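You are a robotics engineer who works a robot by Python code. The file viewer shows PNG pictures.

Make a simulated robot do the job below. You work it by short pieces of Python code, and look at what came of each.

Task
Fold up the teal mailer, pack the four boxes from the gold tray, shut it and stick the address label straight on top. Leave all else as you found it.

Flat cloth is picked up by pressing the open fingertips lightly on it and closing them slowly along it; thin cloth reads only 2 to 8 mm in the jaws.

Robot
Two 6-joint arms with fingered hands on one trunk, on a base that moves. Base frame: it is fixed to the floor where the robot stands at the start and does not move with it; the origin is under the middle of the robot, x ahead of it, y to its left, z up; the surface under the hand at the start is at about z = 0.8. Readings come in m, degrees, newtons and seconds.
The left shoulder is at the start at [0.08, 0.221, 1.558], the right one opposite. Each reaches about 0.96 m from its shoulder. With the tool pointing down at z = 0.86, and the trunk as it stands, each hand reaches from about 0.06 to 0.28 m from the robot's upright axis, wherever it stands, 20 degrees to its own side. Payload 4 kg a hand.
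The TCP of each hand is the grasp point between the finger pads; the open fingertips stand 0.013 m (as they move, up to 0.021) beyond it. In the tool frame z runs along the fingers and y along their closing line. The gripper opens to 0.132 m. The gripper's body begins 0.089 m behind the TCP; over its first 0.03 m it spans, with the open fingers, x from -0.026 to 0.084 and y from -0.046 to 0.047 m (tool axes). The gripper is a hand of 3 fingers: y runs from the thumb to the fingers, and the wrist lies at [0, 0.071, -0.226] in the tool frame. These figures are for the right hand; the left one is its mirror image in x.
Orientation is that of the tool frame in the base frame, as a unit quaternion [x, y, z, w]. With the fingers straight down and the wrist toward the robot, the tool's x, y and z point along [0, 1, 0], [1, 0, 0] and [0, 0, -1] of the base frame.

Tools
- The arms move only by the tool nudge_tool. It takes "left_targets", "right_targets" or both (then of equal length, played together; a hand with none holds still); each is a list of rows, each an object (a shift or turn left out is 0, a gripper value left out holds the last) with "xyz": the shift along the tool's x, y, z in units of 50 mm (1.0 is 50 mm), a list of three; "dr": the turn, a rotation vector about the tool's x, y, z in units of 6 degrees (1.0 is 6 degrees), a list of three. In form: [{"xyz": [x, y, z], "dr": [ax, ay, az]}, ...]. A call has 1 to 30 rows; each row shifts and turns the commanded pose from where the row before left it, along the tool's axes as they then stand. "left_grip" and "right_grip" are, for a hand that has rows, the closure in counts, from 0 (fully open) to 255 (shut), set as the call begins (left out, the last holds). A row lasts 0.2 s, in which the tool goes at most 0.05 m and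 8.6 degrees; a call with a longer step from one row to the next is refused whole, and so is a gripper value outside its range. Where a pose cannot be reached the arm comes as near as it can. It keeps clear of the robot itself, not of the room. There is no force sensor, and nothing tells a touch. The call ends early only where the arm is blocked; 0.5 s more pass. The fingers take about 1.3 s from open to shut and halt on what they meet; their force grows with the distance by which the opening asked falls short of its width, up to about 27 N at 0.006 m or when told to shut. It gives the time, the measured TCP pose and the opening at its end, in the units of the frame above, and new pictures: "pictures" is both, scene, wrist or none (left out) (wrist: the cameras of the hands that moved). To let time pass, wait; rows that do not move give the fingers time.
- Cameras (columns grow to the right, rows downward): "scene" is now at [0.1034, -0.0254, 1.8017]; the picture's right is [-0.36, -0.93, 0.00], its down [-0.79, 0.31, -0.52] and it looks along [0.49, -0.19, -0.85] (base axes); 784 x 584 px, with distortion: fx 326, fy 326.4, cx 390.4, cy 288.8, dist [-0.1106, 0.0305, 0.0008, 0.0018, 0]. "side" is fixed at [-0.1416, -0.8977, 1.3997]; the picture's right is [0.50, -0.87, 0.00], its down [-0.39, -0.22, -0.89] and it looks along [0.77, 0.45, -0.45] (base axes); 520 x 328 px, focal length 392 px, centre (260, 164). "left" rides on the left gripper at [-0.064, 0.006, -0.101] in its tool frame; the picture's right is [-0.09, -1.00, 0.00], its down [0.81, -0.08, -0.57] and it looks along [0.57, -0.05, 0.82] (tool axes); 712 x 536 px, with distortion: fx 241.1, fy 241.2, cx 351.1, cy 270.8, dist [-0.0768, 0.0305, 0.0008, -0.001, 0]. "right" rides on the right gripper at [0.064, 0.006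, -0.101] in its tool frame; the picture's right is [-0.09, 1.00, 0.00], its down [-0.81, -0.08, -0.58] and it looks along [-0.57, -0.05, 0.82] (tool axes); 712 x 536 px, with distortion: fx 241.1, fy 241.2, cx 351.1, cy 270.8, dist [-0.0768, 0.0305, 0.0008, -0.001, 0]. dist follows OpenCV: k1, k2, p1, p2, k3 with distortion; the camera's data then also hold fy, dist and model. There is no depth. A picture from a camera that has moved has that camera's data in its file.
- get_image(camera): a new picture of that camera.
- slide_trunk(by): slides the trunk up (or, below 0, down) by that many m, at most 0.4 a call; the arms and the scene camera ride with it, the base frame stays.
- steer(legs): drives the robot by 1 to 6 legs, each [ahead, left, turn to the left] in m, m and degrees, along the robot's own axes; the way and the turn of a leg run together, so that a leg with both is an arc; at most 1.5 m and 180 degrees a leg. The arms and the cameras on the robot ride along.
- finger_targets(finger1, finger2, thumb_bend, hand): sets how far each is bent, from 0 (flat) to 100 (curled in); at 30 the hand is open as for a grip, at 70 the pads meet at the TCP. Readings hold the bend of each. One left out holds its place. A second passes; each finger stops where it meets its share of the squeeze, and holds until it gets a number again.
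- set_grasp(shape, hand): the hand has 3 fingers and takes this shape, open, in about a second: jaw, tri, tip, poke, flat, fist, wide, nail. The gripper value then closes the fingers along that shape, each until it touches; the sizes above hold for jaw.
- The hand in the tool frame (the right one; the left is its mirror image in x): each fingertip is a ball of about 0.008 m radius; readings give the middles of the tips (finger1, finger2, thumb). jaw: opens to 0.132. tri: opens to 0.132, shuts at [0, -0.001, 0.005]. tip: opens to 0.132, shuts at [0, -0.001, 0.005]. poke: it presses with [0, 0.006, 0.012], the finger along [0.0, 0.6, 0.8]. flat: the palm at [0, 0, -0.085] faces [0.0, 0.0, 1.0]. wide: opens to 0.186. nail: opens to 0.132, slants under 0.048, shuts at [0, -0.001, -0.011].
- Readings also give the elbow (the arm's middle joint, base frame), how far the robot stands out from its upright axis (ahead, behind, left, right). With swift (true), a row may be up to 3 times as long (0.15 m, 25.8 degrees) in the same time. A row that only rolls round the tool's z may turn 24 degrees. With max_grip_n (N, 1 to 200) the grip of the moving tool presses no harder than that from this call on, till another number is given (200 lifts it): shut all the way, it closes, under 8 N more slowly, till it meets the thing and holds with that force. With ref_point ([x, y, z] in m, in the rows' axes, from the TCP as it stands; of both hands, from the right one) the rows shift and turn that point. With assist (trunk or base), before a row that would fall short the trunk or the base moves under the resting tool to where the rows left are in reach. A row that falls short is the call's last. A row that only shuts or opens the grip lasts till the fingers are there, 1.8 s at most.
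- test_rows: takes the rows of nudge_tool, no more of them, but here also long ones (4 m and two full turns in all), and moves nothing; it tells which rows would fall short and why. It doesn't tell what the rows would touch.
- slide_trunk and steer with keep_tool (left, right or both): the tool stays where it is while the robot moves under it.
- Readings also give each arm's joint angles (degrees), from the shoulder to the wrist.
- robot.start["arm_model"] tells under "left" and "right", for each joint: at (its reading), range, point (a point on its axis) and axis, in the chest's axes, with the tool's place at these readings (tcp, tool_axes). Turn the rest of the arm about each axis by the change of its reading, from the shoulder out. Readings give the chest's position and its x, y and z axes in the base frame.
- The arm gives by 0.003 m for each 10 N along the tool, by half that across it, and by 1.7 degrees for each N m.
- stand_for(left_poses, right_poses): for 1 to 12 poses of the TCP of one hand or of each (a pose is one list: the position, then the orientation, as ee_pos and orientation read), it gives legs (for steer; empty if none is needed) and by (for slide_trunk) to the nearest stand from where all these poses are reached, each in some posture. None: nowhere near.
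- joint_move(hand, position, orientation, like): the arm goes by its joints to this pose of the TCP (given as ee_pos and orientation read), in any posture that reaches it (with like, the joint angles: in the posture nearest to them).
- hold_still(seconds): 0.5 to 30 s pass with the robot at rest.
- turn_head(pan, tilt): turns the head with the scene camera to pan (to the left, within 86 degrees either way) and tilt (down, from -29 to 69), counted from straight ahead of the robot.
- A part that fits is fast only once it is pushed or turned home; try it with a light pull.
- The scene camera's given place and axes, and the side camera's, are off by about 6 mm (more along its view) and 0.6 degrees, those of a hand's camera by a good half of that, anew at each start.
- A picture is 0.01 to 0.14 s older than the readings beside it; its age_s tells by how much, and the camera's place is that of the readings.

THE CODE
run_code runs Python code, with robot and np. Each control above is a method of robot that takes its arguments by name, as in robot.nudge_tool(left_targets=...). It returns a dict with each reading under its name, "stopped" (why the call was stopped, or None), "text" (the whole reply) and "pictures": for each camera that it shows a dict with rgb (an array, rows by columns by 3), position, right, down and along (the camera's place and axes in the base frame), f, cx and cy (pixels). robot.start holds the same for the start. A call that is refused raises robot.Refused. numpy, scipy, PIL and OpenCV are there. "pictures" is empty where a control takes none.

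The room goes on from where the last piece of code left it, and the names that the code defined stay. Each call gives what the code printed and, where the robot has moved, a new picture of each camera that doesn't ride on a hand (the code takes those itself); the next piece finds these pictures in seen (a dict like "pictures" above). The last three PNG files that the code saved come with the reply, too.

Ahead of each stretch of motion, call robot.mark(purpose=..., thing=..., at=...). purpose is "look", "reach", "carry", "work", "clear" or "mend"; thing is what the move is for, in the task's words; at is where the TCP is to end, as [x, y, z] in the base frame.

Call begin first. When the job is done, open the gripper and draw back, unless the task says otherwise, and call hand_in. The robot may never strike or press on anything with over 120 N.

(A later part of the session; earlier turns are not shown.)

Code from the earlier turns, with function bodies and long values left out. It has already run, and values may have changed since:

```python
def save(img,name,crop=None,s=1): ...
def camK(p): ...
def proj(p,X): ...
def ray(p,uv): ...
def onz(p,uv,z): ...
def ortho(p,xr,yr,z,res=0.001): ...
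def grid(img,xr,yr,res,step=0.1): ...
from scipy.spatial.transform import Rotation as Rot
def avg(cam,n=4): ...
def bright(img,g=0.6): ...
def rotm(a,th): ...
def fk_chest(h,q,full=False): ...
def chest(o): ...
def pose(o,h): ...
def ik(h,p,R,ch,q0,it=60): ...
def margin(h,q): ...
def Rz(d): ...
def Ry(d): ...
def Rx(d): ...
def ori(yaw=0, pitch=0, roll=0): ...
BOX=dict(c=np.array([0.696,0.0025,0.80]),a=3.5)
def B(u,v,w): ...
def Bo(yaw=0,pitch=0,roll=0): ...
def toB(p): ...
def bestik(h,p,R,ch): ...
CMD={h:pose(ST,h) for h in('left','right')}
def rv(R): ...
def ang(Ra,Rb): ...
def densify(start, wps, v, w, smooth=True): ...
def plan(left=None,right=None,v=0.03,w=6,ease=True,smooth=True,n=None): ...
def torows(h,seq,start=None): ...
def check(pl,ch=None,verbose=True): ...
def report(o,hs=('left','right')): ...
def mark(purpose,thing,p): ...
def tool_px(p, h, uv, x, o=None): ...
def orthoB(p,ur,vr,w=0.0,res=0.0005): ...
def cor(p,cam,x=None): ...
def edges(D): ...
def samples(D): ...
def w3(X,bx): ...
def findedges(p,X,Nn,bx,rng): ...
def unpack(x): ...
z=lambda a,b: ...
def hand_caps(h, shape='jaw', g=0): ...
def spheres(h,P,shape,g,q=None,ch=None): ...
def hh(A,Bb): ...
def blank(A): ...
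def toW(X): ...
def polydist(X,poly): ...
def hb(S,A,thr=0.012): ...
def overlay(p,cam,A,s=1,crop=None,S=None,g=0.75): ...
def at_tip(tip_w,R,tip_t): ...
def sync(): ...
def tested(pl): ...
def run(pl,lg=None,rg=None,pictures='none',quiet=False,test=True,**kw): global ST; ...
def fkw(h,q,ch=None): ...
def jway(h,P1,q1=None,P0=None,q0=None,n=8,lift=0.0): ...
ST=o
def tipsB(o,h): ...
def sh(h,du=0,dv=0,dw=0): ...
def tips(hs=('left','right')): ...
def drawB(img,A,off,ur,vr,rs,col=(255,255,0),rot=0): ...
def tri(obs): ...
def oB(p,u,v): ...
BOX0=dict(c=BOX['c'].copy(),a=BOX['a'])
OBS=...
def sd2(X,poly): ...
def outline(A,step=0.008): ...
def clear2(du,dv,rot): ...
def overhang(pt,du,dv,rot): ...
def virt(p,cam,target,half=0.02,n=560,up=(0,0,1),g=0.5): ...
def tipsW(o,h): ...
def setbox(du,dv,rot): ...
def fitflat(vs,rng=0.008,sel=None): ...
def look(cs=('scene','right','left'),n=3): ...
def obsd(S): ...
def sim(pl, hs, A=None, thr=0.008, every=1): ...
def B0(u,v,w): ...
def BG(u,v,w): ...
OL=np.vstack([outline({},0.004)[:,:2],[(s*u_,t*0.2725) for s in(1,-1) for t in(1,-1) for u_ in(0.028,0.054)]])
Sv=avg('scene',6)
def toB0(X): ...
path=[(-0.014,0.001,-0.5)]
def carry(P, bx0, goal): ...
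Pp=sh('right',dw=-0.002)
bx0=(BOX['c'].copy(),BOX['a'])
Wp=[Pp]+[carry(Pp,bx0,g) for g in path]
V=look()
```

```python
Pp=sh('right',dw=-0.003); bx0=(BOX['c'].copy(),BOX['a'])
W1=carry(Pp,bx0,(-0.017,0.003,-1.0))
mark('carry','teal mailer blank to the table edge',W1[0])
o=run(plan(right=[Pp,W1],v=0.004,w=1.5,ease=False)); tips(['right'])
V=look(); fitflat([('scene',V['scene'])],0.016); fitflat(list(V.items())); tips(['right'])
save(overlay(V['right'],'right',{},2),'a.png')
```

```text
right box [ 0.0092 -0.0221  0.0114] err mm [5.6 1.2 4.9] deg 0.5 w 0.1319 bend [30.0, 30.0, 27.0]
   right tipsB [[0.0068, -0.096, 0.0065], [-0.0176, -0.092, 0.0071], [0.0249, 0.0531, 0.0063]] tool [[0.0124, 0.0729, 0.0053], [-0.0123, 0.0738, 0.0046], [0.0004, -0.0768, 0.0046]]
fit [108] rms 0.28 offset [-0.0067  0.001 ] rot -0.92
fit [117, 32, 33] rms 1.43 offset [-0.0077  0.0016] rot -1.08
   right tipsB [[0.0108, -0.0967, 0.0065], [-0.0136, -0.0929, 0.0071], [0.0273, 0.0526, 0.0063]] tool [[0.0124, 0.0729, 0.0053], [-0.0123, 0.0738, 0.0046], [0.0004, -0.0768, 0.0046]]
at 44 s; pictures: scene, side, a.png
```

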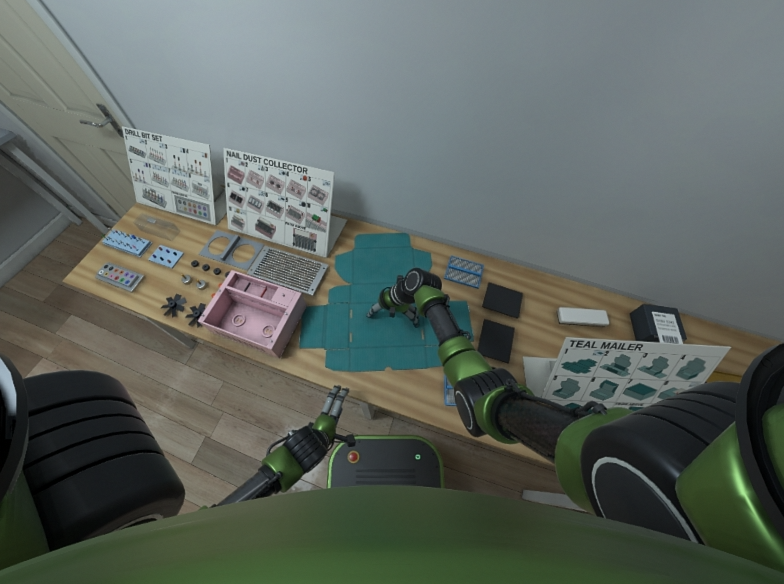

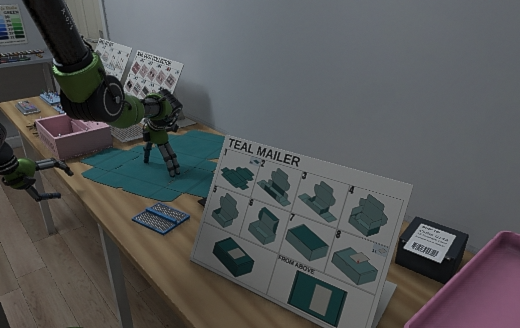

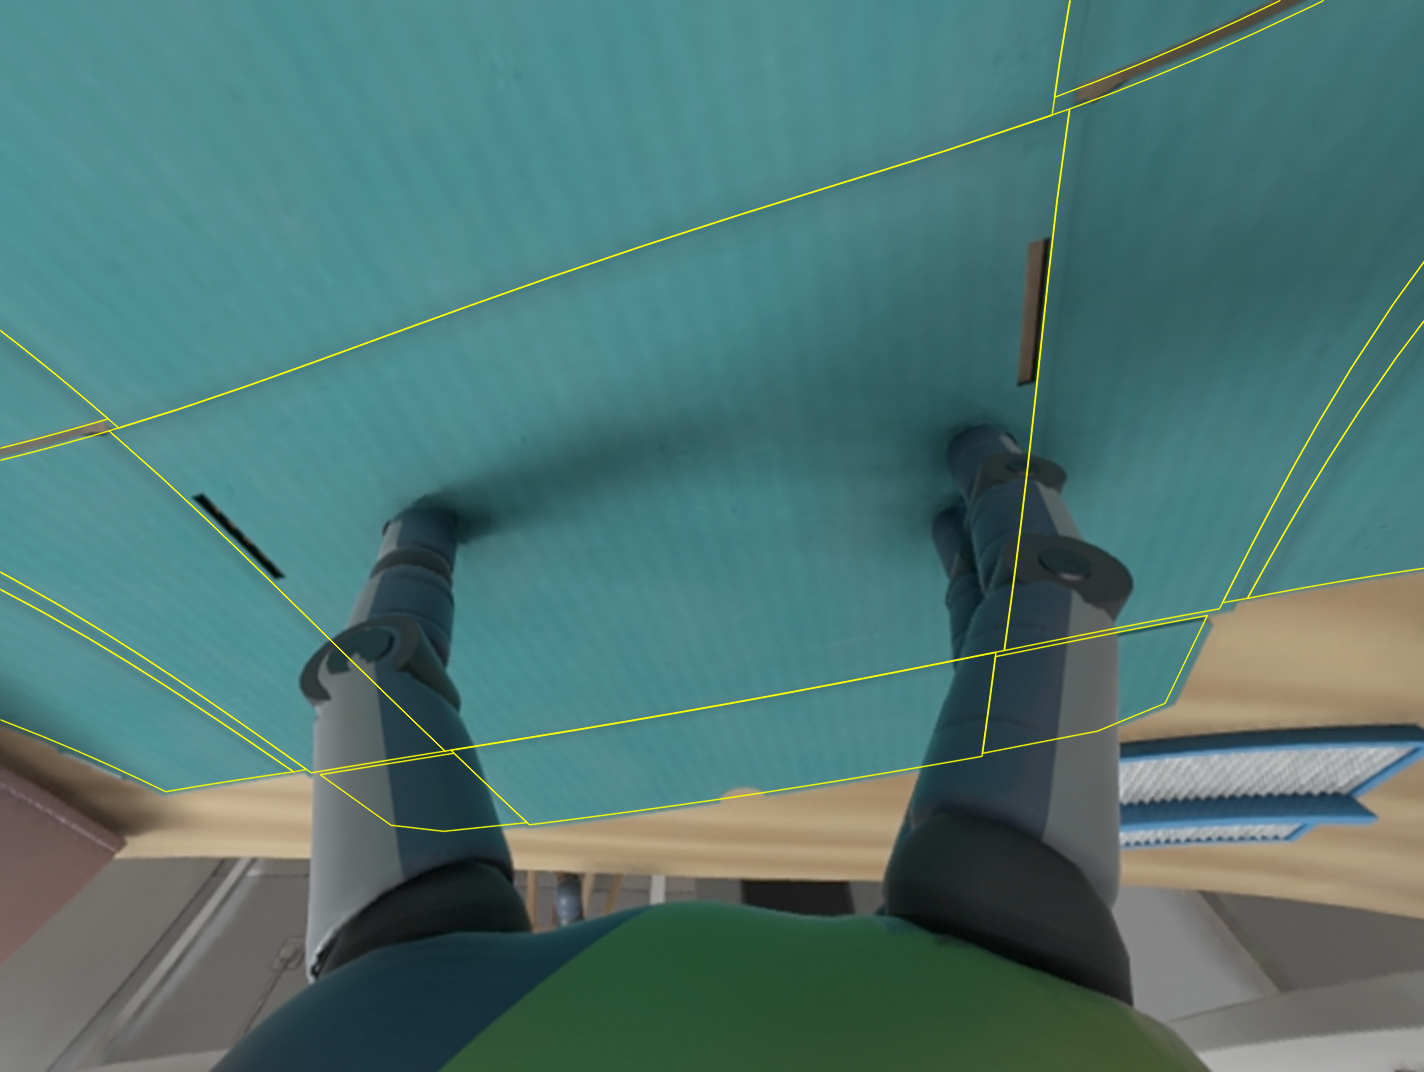

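```python
F2R=np.array([-0.012,0.0745,0.005]); TH_J=np.array([0,-0.0389,0.004])
RRp=Bo(-88,-2.5,0); RLp=Bo(-18,22,0)
PRp=at_tip(B(0.086,-0.197,0.0045+0.004),RRp,F2R)
PLp=at_tip(B(0.086,0.198,0.006+0.004),RLp,TH_J)
pl=plan(left=[(B(-0.2,0.16,0.085),Bo(-20,48,0)),(B(-0.02,0.18,0.085),Bo(-18,30,0)),(PLp[0]+[0,0,0.02],RLp),PLp],
        right=[sh('right',0.004,-0.004,0.018),(PRp[0]+[0,0,0.012],RRp),PRp],v=0.035,w=7)
sim(pl,{'left':('jaw',140,140),'right':('jaw',0,0)},{})
mark('reach','far edges of the teal mailer blank',PRp[0])
o=run(pl); tips()
V=look(); fitflat(list(V.items())); tips()
save(overlay(V['right'],'right',{},2),'a.png'); save(overlay(V['left'],'left',{},2),'b.png')
```

```text
left rows 14 min margin 10 max err 0.0001 max joint step 17 end q [ -3.  29.   0.  44.  -4. -91. -12.]
right rows 14 min margin 17 max err 0.0002 max joint step 9 end q [ -2.  40.   0.  19.  46. -69.  67.]
0  R{base: (3, f12), TABLE: (5, f12)}
13  L{eKl: (2, th2), Sl: (6, th2), Pl: (7, th2), Il: (7, th2), TABLE: (-3, th2)} R{eKr: (4, f12), Sr: (6, f22), Pr: (7, f22), Ir: (7, f22), TABLE: (3, f12)}
left box [0.1165 0.1865 0.0294] err mm [-2.4 -0.9  1.1] deg 0.1 w 0.0589 bend [52.0, 52.0, 52.0]
right box [ 0.1001 -0.1234  0.0161] err mm [ 4.7 -1.  -0.7] deg 0.3 w 0.1319 bend [30.0, 30.0, 26.0]
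   left tipsB [[0.1488, 0.1636, 0.0393], [0.1537, 0.1869, 0.0381], [0.0836, 0.1973, 0.0112]] tool [[-0.0117, 0.0388, 0.0049], [0.012, 0.036, 0.0051], [0.0001, -0.0389, 0.0039]]
   right tipsB [[0.1144, -0.1963, 0.0077], [0.0903, -0.1973, 0.0081], [0.0982, -0.0492, 0.0156]] tool [[0.0118, 0.0736, 0.0049], [-0.0123, 0.0738, 0.0046], [0.0007, -0.0741, 0.0039]]
fit [84, 46, 30] rms 0.88 offset [-0.0084  0.001 ] rot -1.08
   left tipsB [[0.1495, 0.1642, 0.0393], [0.1544, 0.1876, 0.0381], [0.0843, 0.1979, 0.0112]] tool [[-0.0117, 0.0388, 0.0049], [0.012, 0.036, 0.0051], [0.0001, -0.0389, 0.0039]]
   right tipsB [[0.1151, -0.1957, 0.0077], [0.091, -0.1967, 0.0081], [0.099, -0.0486, 0.0156]] tool [[0.0118, 0.0736, 0.0049], [-0.0123, 0.0738, 0.0046], [0.0007, -0.0741, 0.0039]]
at 48 s; pictures: scene, side, a.png, b.png
```

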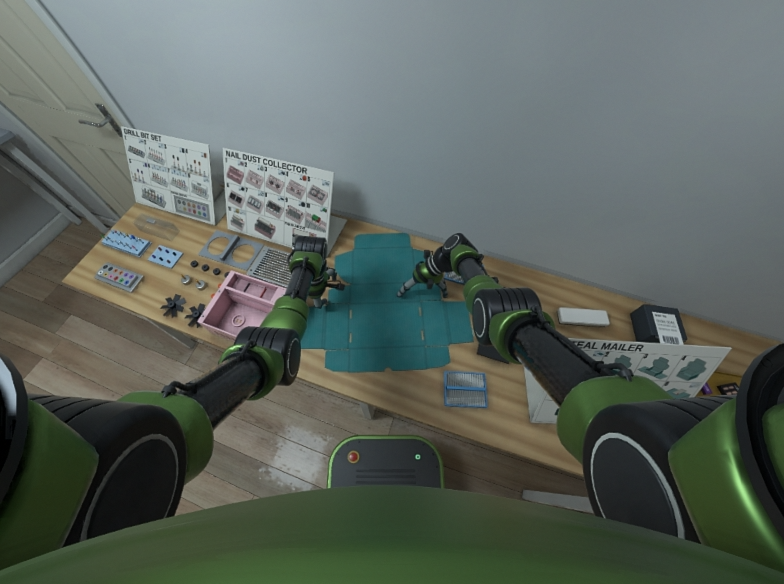

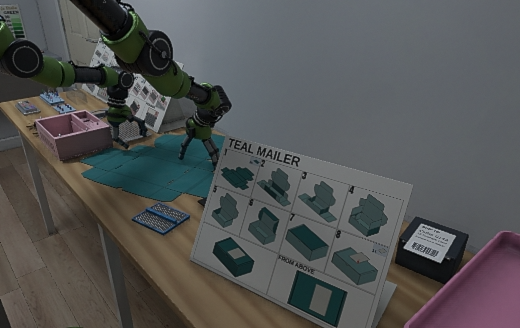

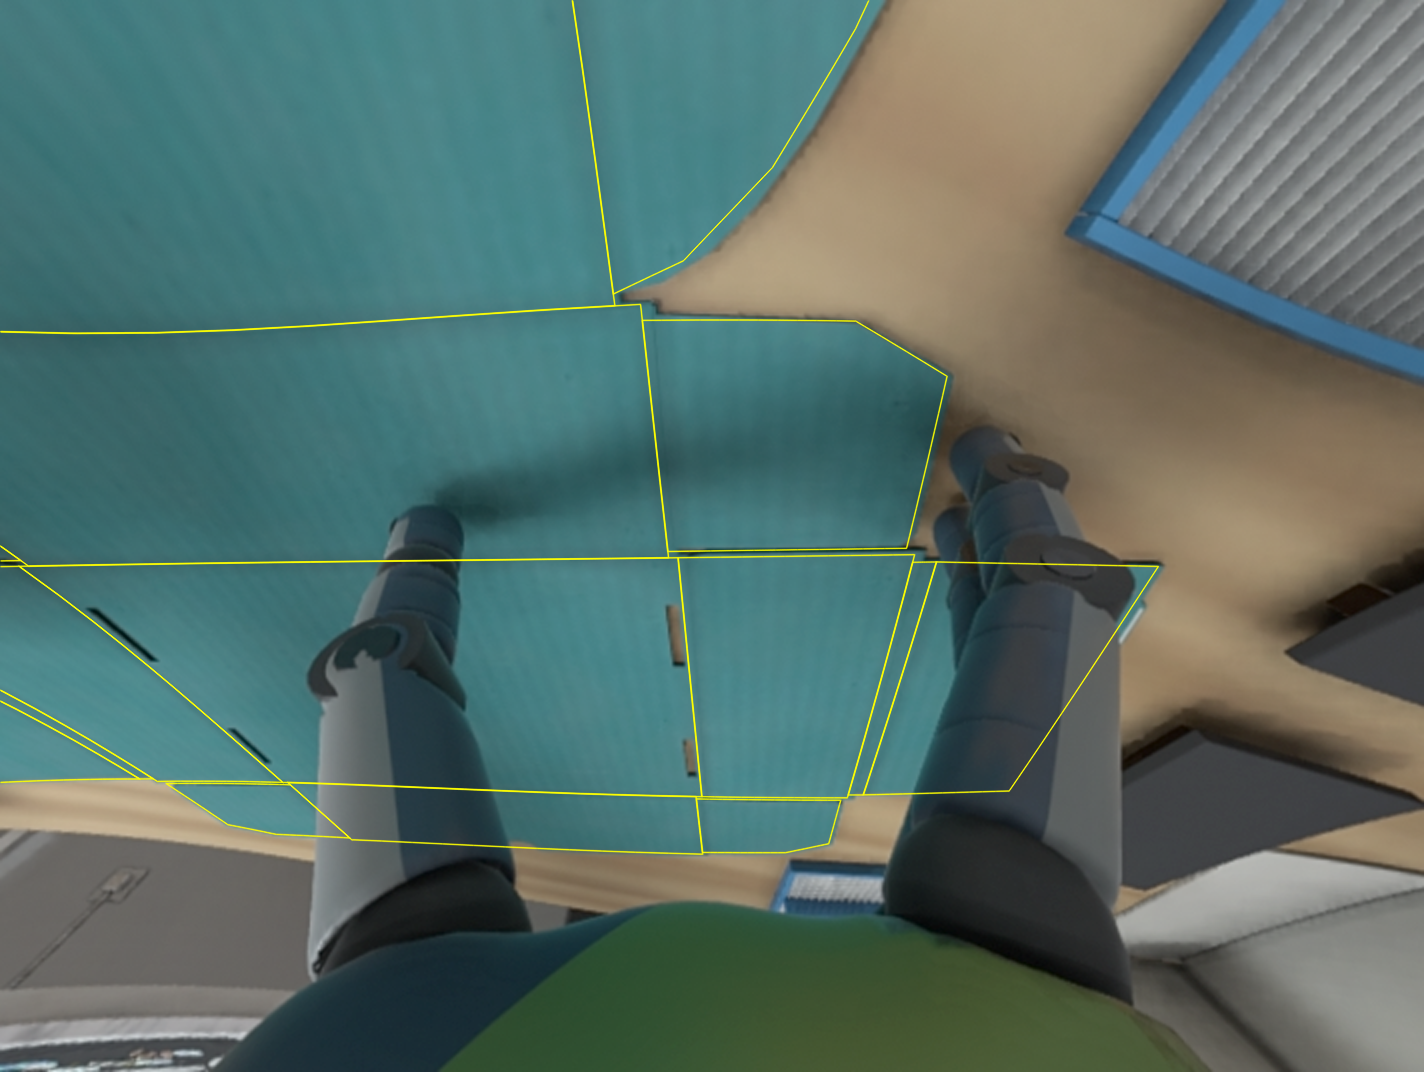

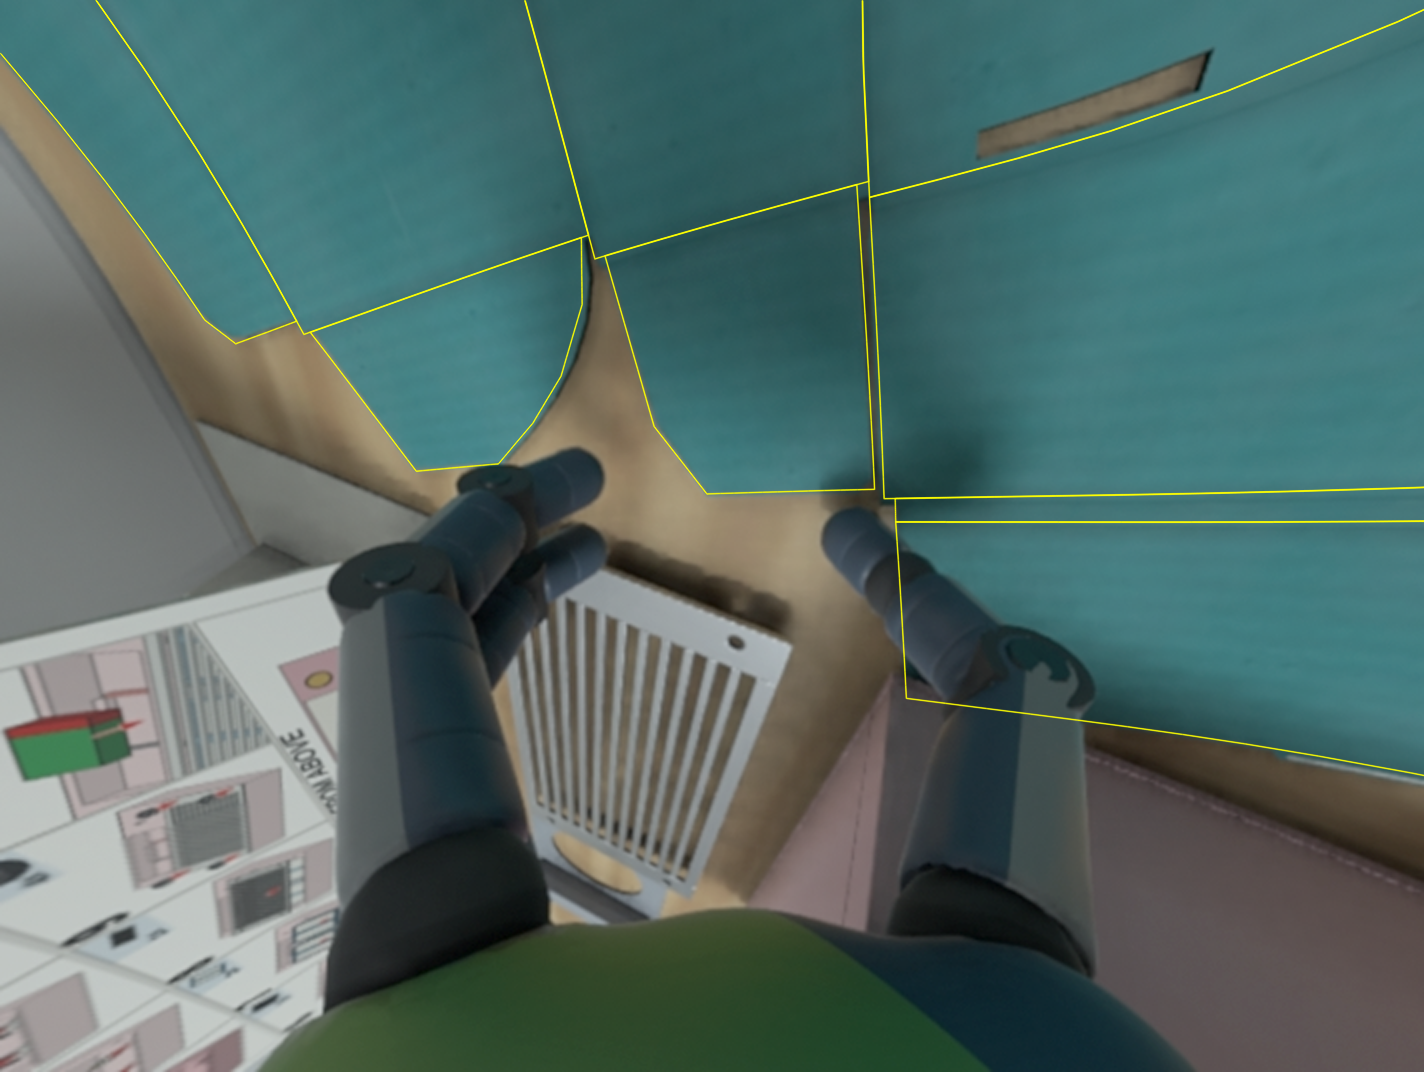

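```python
sync()
def tipto(h,i,target):  # pose that puts fingertip i at box point target, same orientation
    d=Rz(BOX['a'])@(np.asarray(target)-tipsB(ST,h)[i]); return (CMD[h][0]+d+(pose(ST,h)[0]-CMD[h][0]),CMD[h][1])
dR=[tipto('right',1,(0.088,-0.196,0.0035)),tipto('right',1,(0.0815,-0.1925,0.0035))]
dL=[tipto('left',2,(0.0845,0.1979,0.005)),tipto('left',2,(0.080,0.1979,0.005))]
bx0=(BOX['c'].copy(),BOX['a'])
path=[(-0.018,0.004,-1.4),(-0.025,0.014,-2.0),(-0.034,0.022,-3.0),(-0.045,0.023,-3.8),(-0.06,0.025,-3.5),(-0.072,0.029,-2.5),(-0.081,0.032,-1.5)]
WR=[carry(dR[1],bx0,g) for g in path]; WL=[carry(dL[1],bx0,g) for g in path]
def lock(Wl,Wr,v=0.005,w=4):
    # step both hands through equal-length waypoint lists in lockstep
    out={'left':[],'right':[]}; prev=dict(CMD)
    for a,b in zip(Wl,Wr):
        n=int(np.ceil(max(max(np.linalg.norm(x[0]-prev[h][0])/v,ang(x[1],prev[h][1])/w) for h,x in(('left',a),('right',b)))-1e-6)) or 1
        for h,x in(('left',a),('right',b)):
            r_=rv(prev[h][1].T@x[1])
            out[h]+=[(prev[h][0]+(x[0]-prev[h][0])*k/n,prev[h][1]@Rot.from_rotvec(r_*k/n).as_matrix()) for k in range(1,n+1)]
            prev[h]=x
    return out
mark('carry','teal mailer blank to the table edge',WR[-1][0])
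o=run(lock(dL+WL[:2],dR+WR[:2])); 
V=look(); setbox(-0.018,0.008,-1.5); fitflat([('scene',V['scene'])],0.016); fitflat(list(V.items())); tips(); print(path[1])
save(overlay(V['right'],'right',{},2),'a.png'); save(overlay(V['left'],'left',{},2),'b.png')
```

```text
left box [0.1042 0.1965 0.0272] err mm [ 5.2 -1.5  4. ] deg 0.6 w 0.0572 bend [52.0, 52.0, 53.0]
right box [ 0.072  -0.1091  0.0118] err mm [-0.5 -1.7  0.3] deg 0.9 w 0.132 bend [29.0, 29.0, 26.0]
fit [86] rms 0.63 offset [-0.0181  0.0044] rot -3.34
fit [87, 30, 33] rms 0.83 offset [-0.0188  0.0036] rot -3.29
   left tipsB [[0.14, 0.1765, 0.0373], [0.1442, 0.2, 0.036], [0.0758, 0.2074, 0.0092]] tool [[-0.0117, 0.0388, 0.0049], [0.012, 0.036, 0.0051], [0.0, -0.0369, 0.0043]]
   right tipsB [[0.1026, -0.1822, 0.0046], [0.0787, -0.1834, 0.004], [0.0831, -0.0342, 0.0102]] tool [[0.0117, 0.0749, 0.0048], [-0.0122, 0.0748, 0.0054], [0.0007, -0.0741, 0.0039]]
(-0.025, 0.014, -2.0)
at 50 s; pictures: scene, side, a.png, b.png
```

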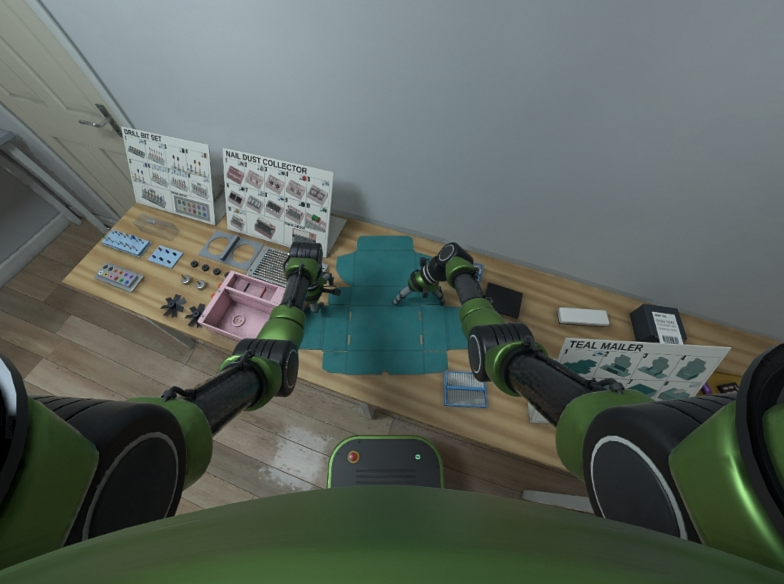

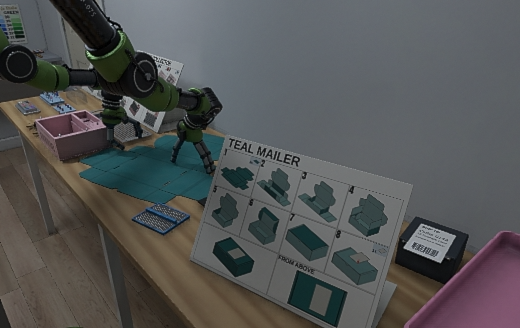

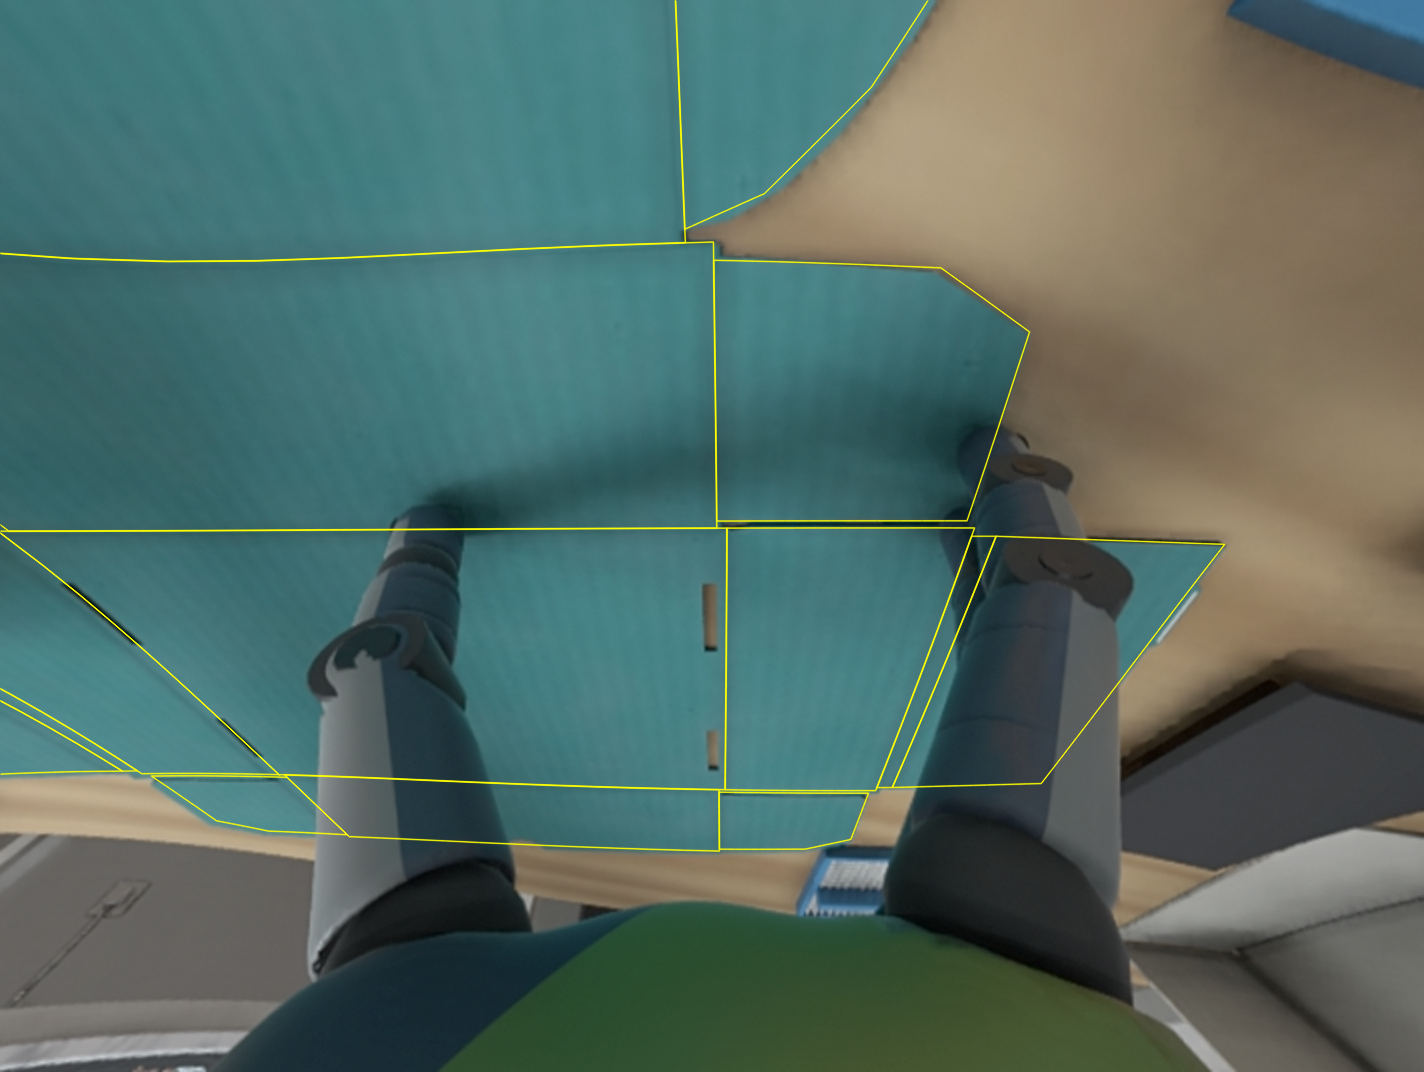

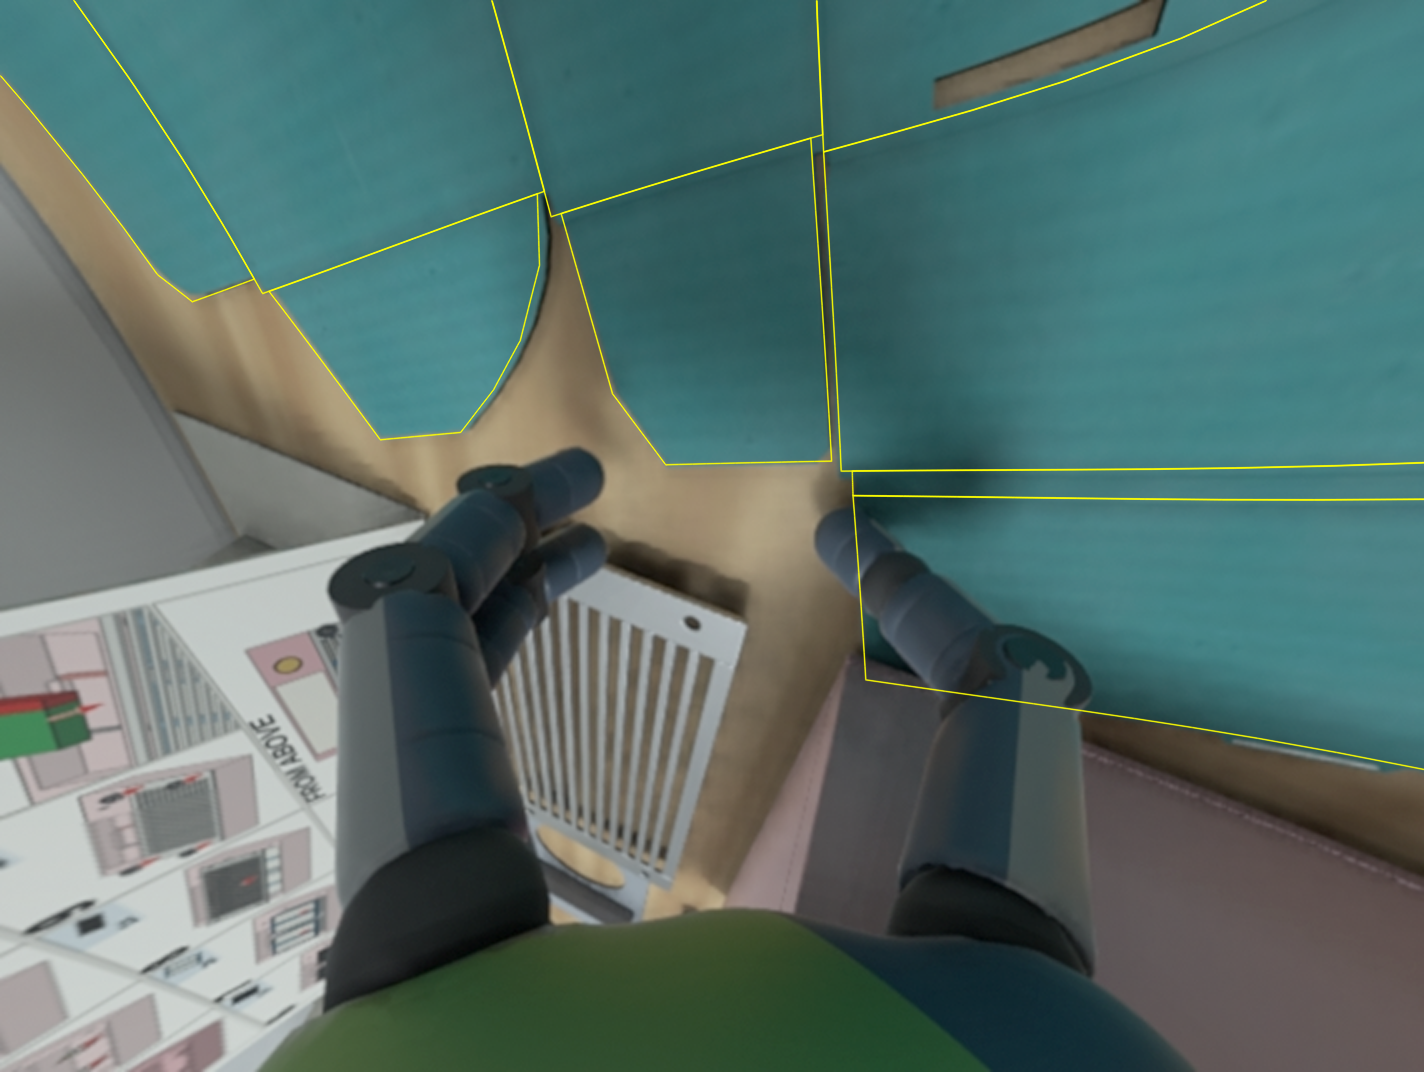

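```python
Lv2=avg('left',6); Sv2=avg('scene',6)
save(bright(Lv2['rgb'][250:460,380:712],0.45),'a.png',s=5)
ur=(-0.32,0.3); vr=(-0.32,0.6); rs=0.001
sv=dict(BOX); BOX.update(BOX0)
a=orthoB(cor(Sv,'scene'),ur,vr,0.0,rs); b=orthoB(cor(Sv2,'scene'),ur,vr,0.0,rs); BOX.update(sv)
d=np.dstack([a.mean(2),b.mean(2),b.mean(2)]).astype(np.uint8)
save(bright(d,0.7),'b.png',s=1.7)
for nm,(du,dv,rot) in dict(start=(0,0,0),a1=(0.0018,-0.0008,0.5),d1=(-0.0047,0.0008,-0.46),d2=(-0.0084,0.001,-1.08),now=(-0.0188,0.0036,-3.29)).items():
    print(nm,(Rz(rot)[:2,:2]@[0.071,0.269]+[du,dv]).round(4),(Rz(rot)[:2,:2]@[0.028,0.2725]+[du,dv]).round(4))
```

```text
start [0.071 0.269] [0.028  0.2725]
a1 [0.0704 0.2688] [0.0274 0.2719]
d1 [0.0685 0.2692] [0.0255 0.2731]
d2 [0.0677 0.2686] [0.0247 0.2729]
now [0.0675 0.2681] [0.0248 0.274 ]
at 50 s; pictures: a.png, b.png
```

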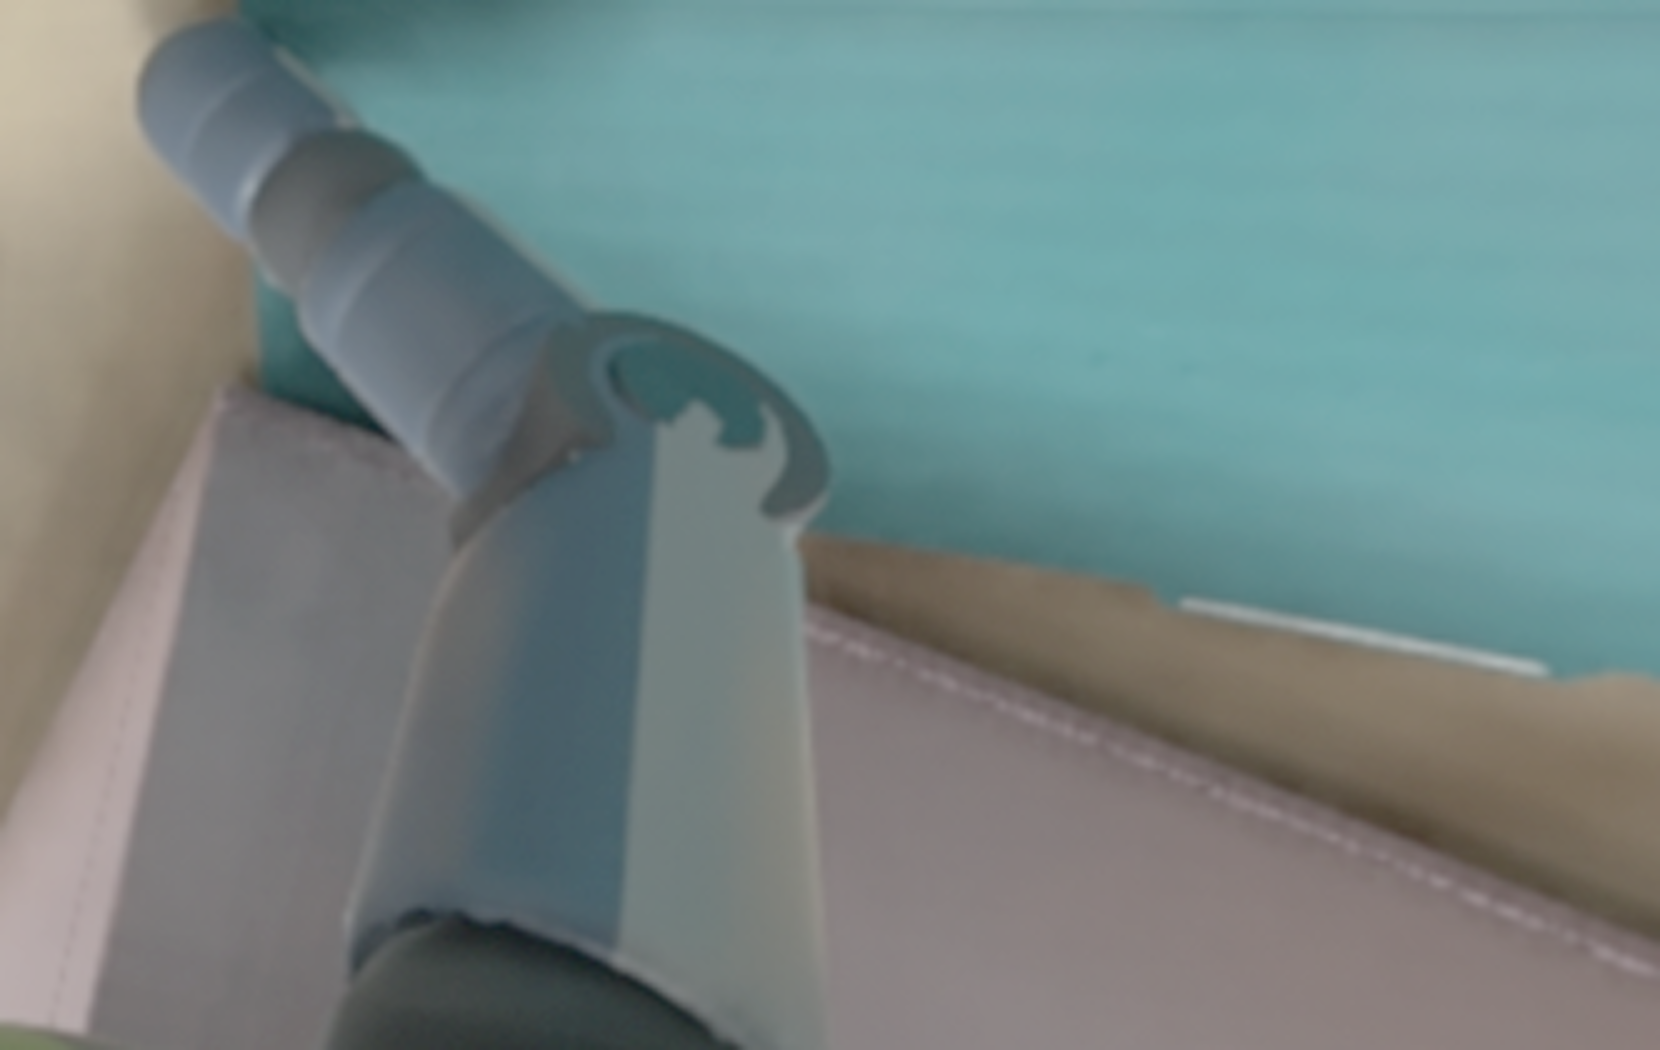

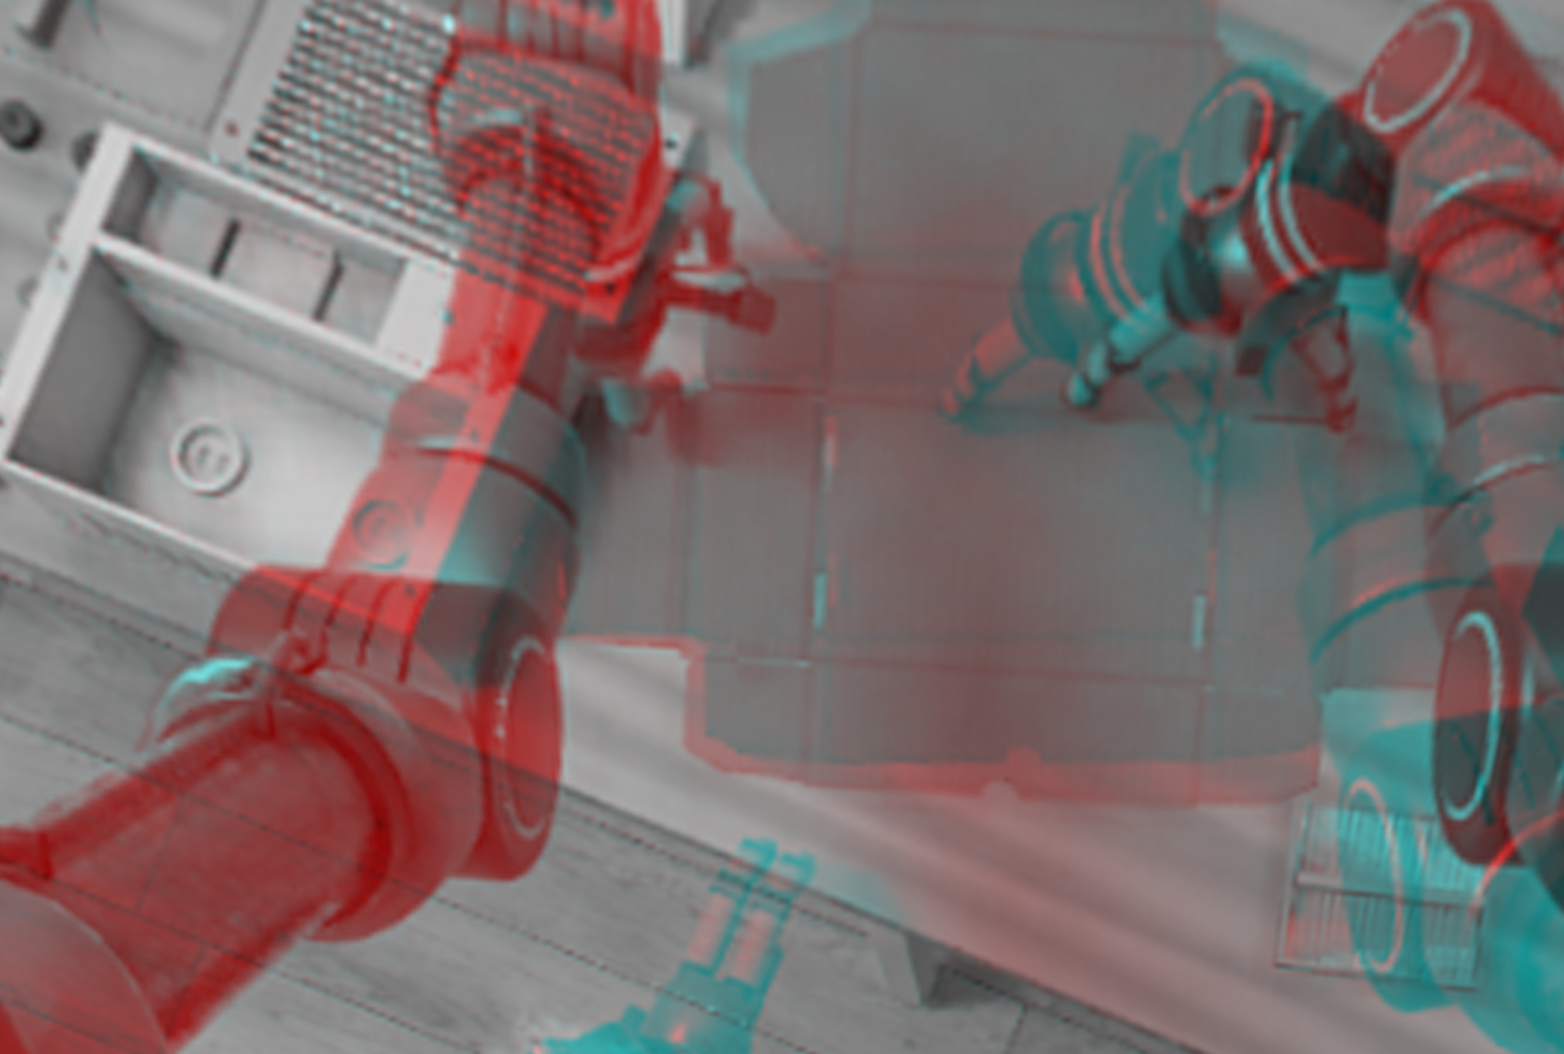

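```python
def tipcmd(h,tt,target): return at_tip(B(*target),CMD[h][1],tt)
zl=toB(CMD['left'][0]+CMD['left'][1]@TH_J)[2]; print('cmd thumb',toB(CMD['left'][0]+CMD['left'][1]@TH_J).round(4),'cmd f2',toB(CMD['right'][0]+CMD['right'][1]@F2R).round(4))
WLs=[tipcmd('left',TH_J,(0.086,0.203,0.006)),tipcmd('left',TH_J,(0.084,0.195,0.006)),tipcmd('left',TH_J,(0.058,0.187,0.006))]
WRs=[sh('right',0.004,-0.011,0.001),sh('right',0.005,-0.016,0.0),sh('right',0.005,-0.02,0.0)]
mark('mend','teal mailer blank, to free its corner from under the housing',WLs[-1][0])
o=run(lock(WLs,WRs,v=0.006))
V=look(); sv=dict(BOX); BOX['c']=B(-0.005,-0.002,0); BOX['a']+=1.2; fitflat([('scene',V['scene'])],0.016); fitflat(list(V.items())); tips()
print('corner',toB0(B(0.071,0.269,0)).round(4))
save(overlay(V['right'],'right',{},2),'a.png'); save(overlay(V['left'],'left',{},2),'b.png')
```

```text
cmd thumb [0.0687 0.2096 0.0049] cmd f2 [ 0.0793 -0.1813  0.0031]
left box [0.0927 0.1772 0.0249] err mm [1.6 0.2 0.6] deg 0.4 w 0.0581 bend [52.0, 52.0, 53.0]
right box [ 0.0911 -0.1248  0.0118] err mm [-1.   1.7  0.3] deg 0.9 w 0.1313 bend [29.0, 28.0, 26.0]
fit [77] rms 0.87 offset [-0.0262 -0.0154] rot -0.06
fit [83, 27, 38] rms 1.12 offset [-0.0267 -0.0159] rot -0.20
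   left tipsB [[0.1417, 0.1679, 0.0348], [0.1472, 0.191, 0.0337], [0.0786, 0.2024, 0.007]] tool [[-0.0117, 0.0388, 0.0049], [0.012, 0.036, 0.0051], [-0.0002, -0.0375, 0.0041]]
   right tipsB [[0.1044, -0.1847, 0.0051], [0.0807, -0.1859, 0.0049], [0.0926, -0.0358, 0.0102]] tool [[0.012, 0.0749, 0.0043], [-0.0117, 0.0761, 0.0044], [0.0007, -0.0741, 0.0039]]
corner [0.0452 0.2528 0.    ]
at 53 s; pictures: scene, side, a.png, b.png
```

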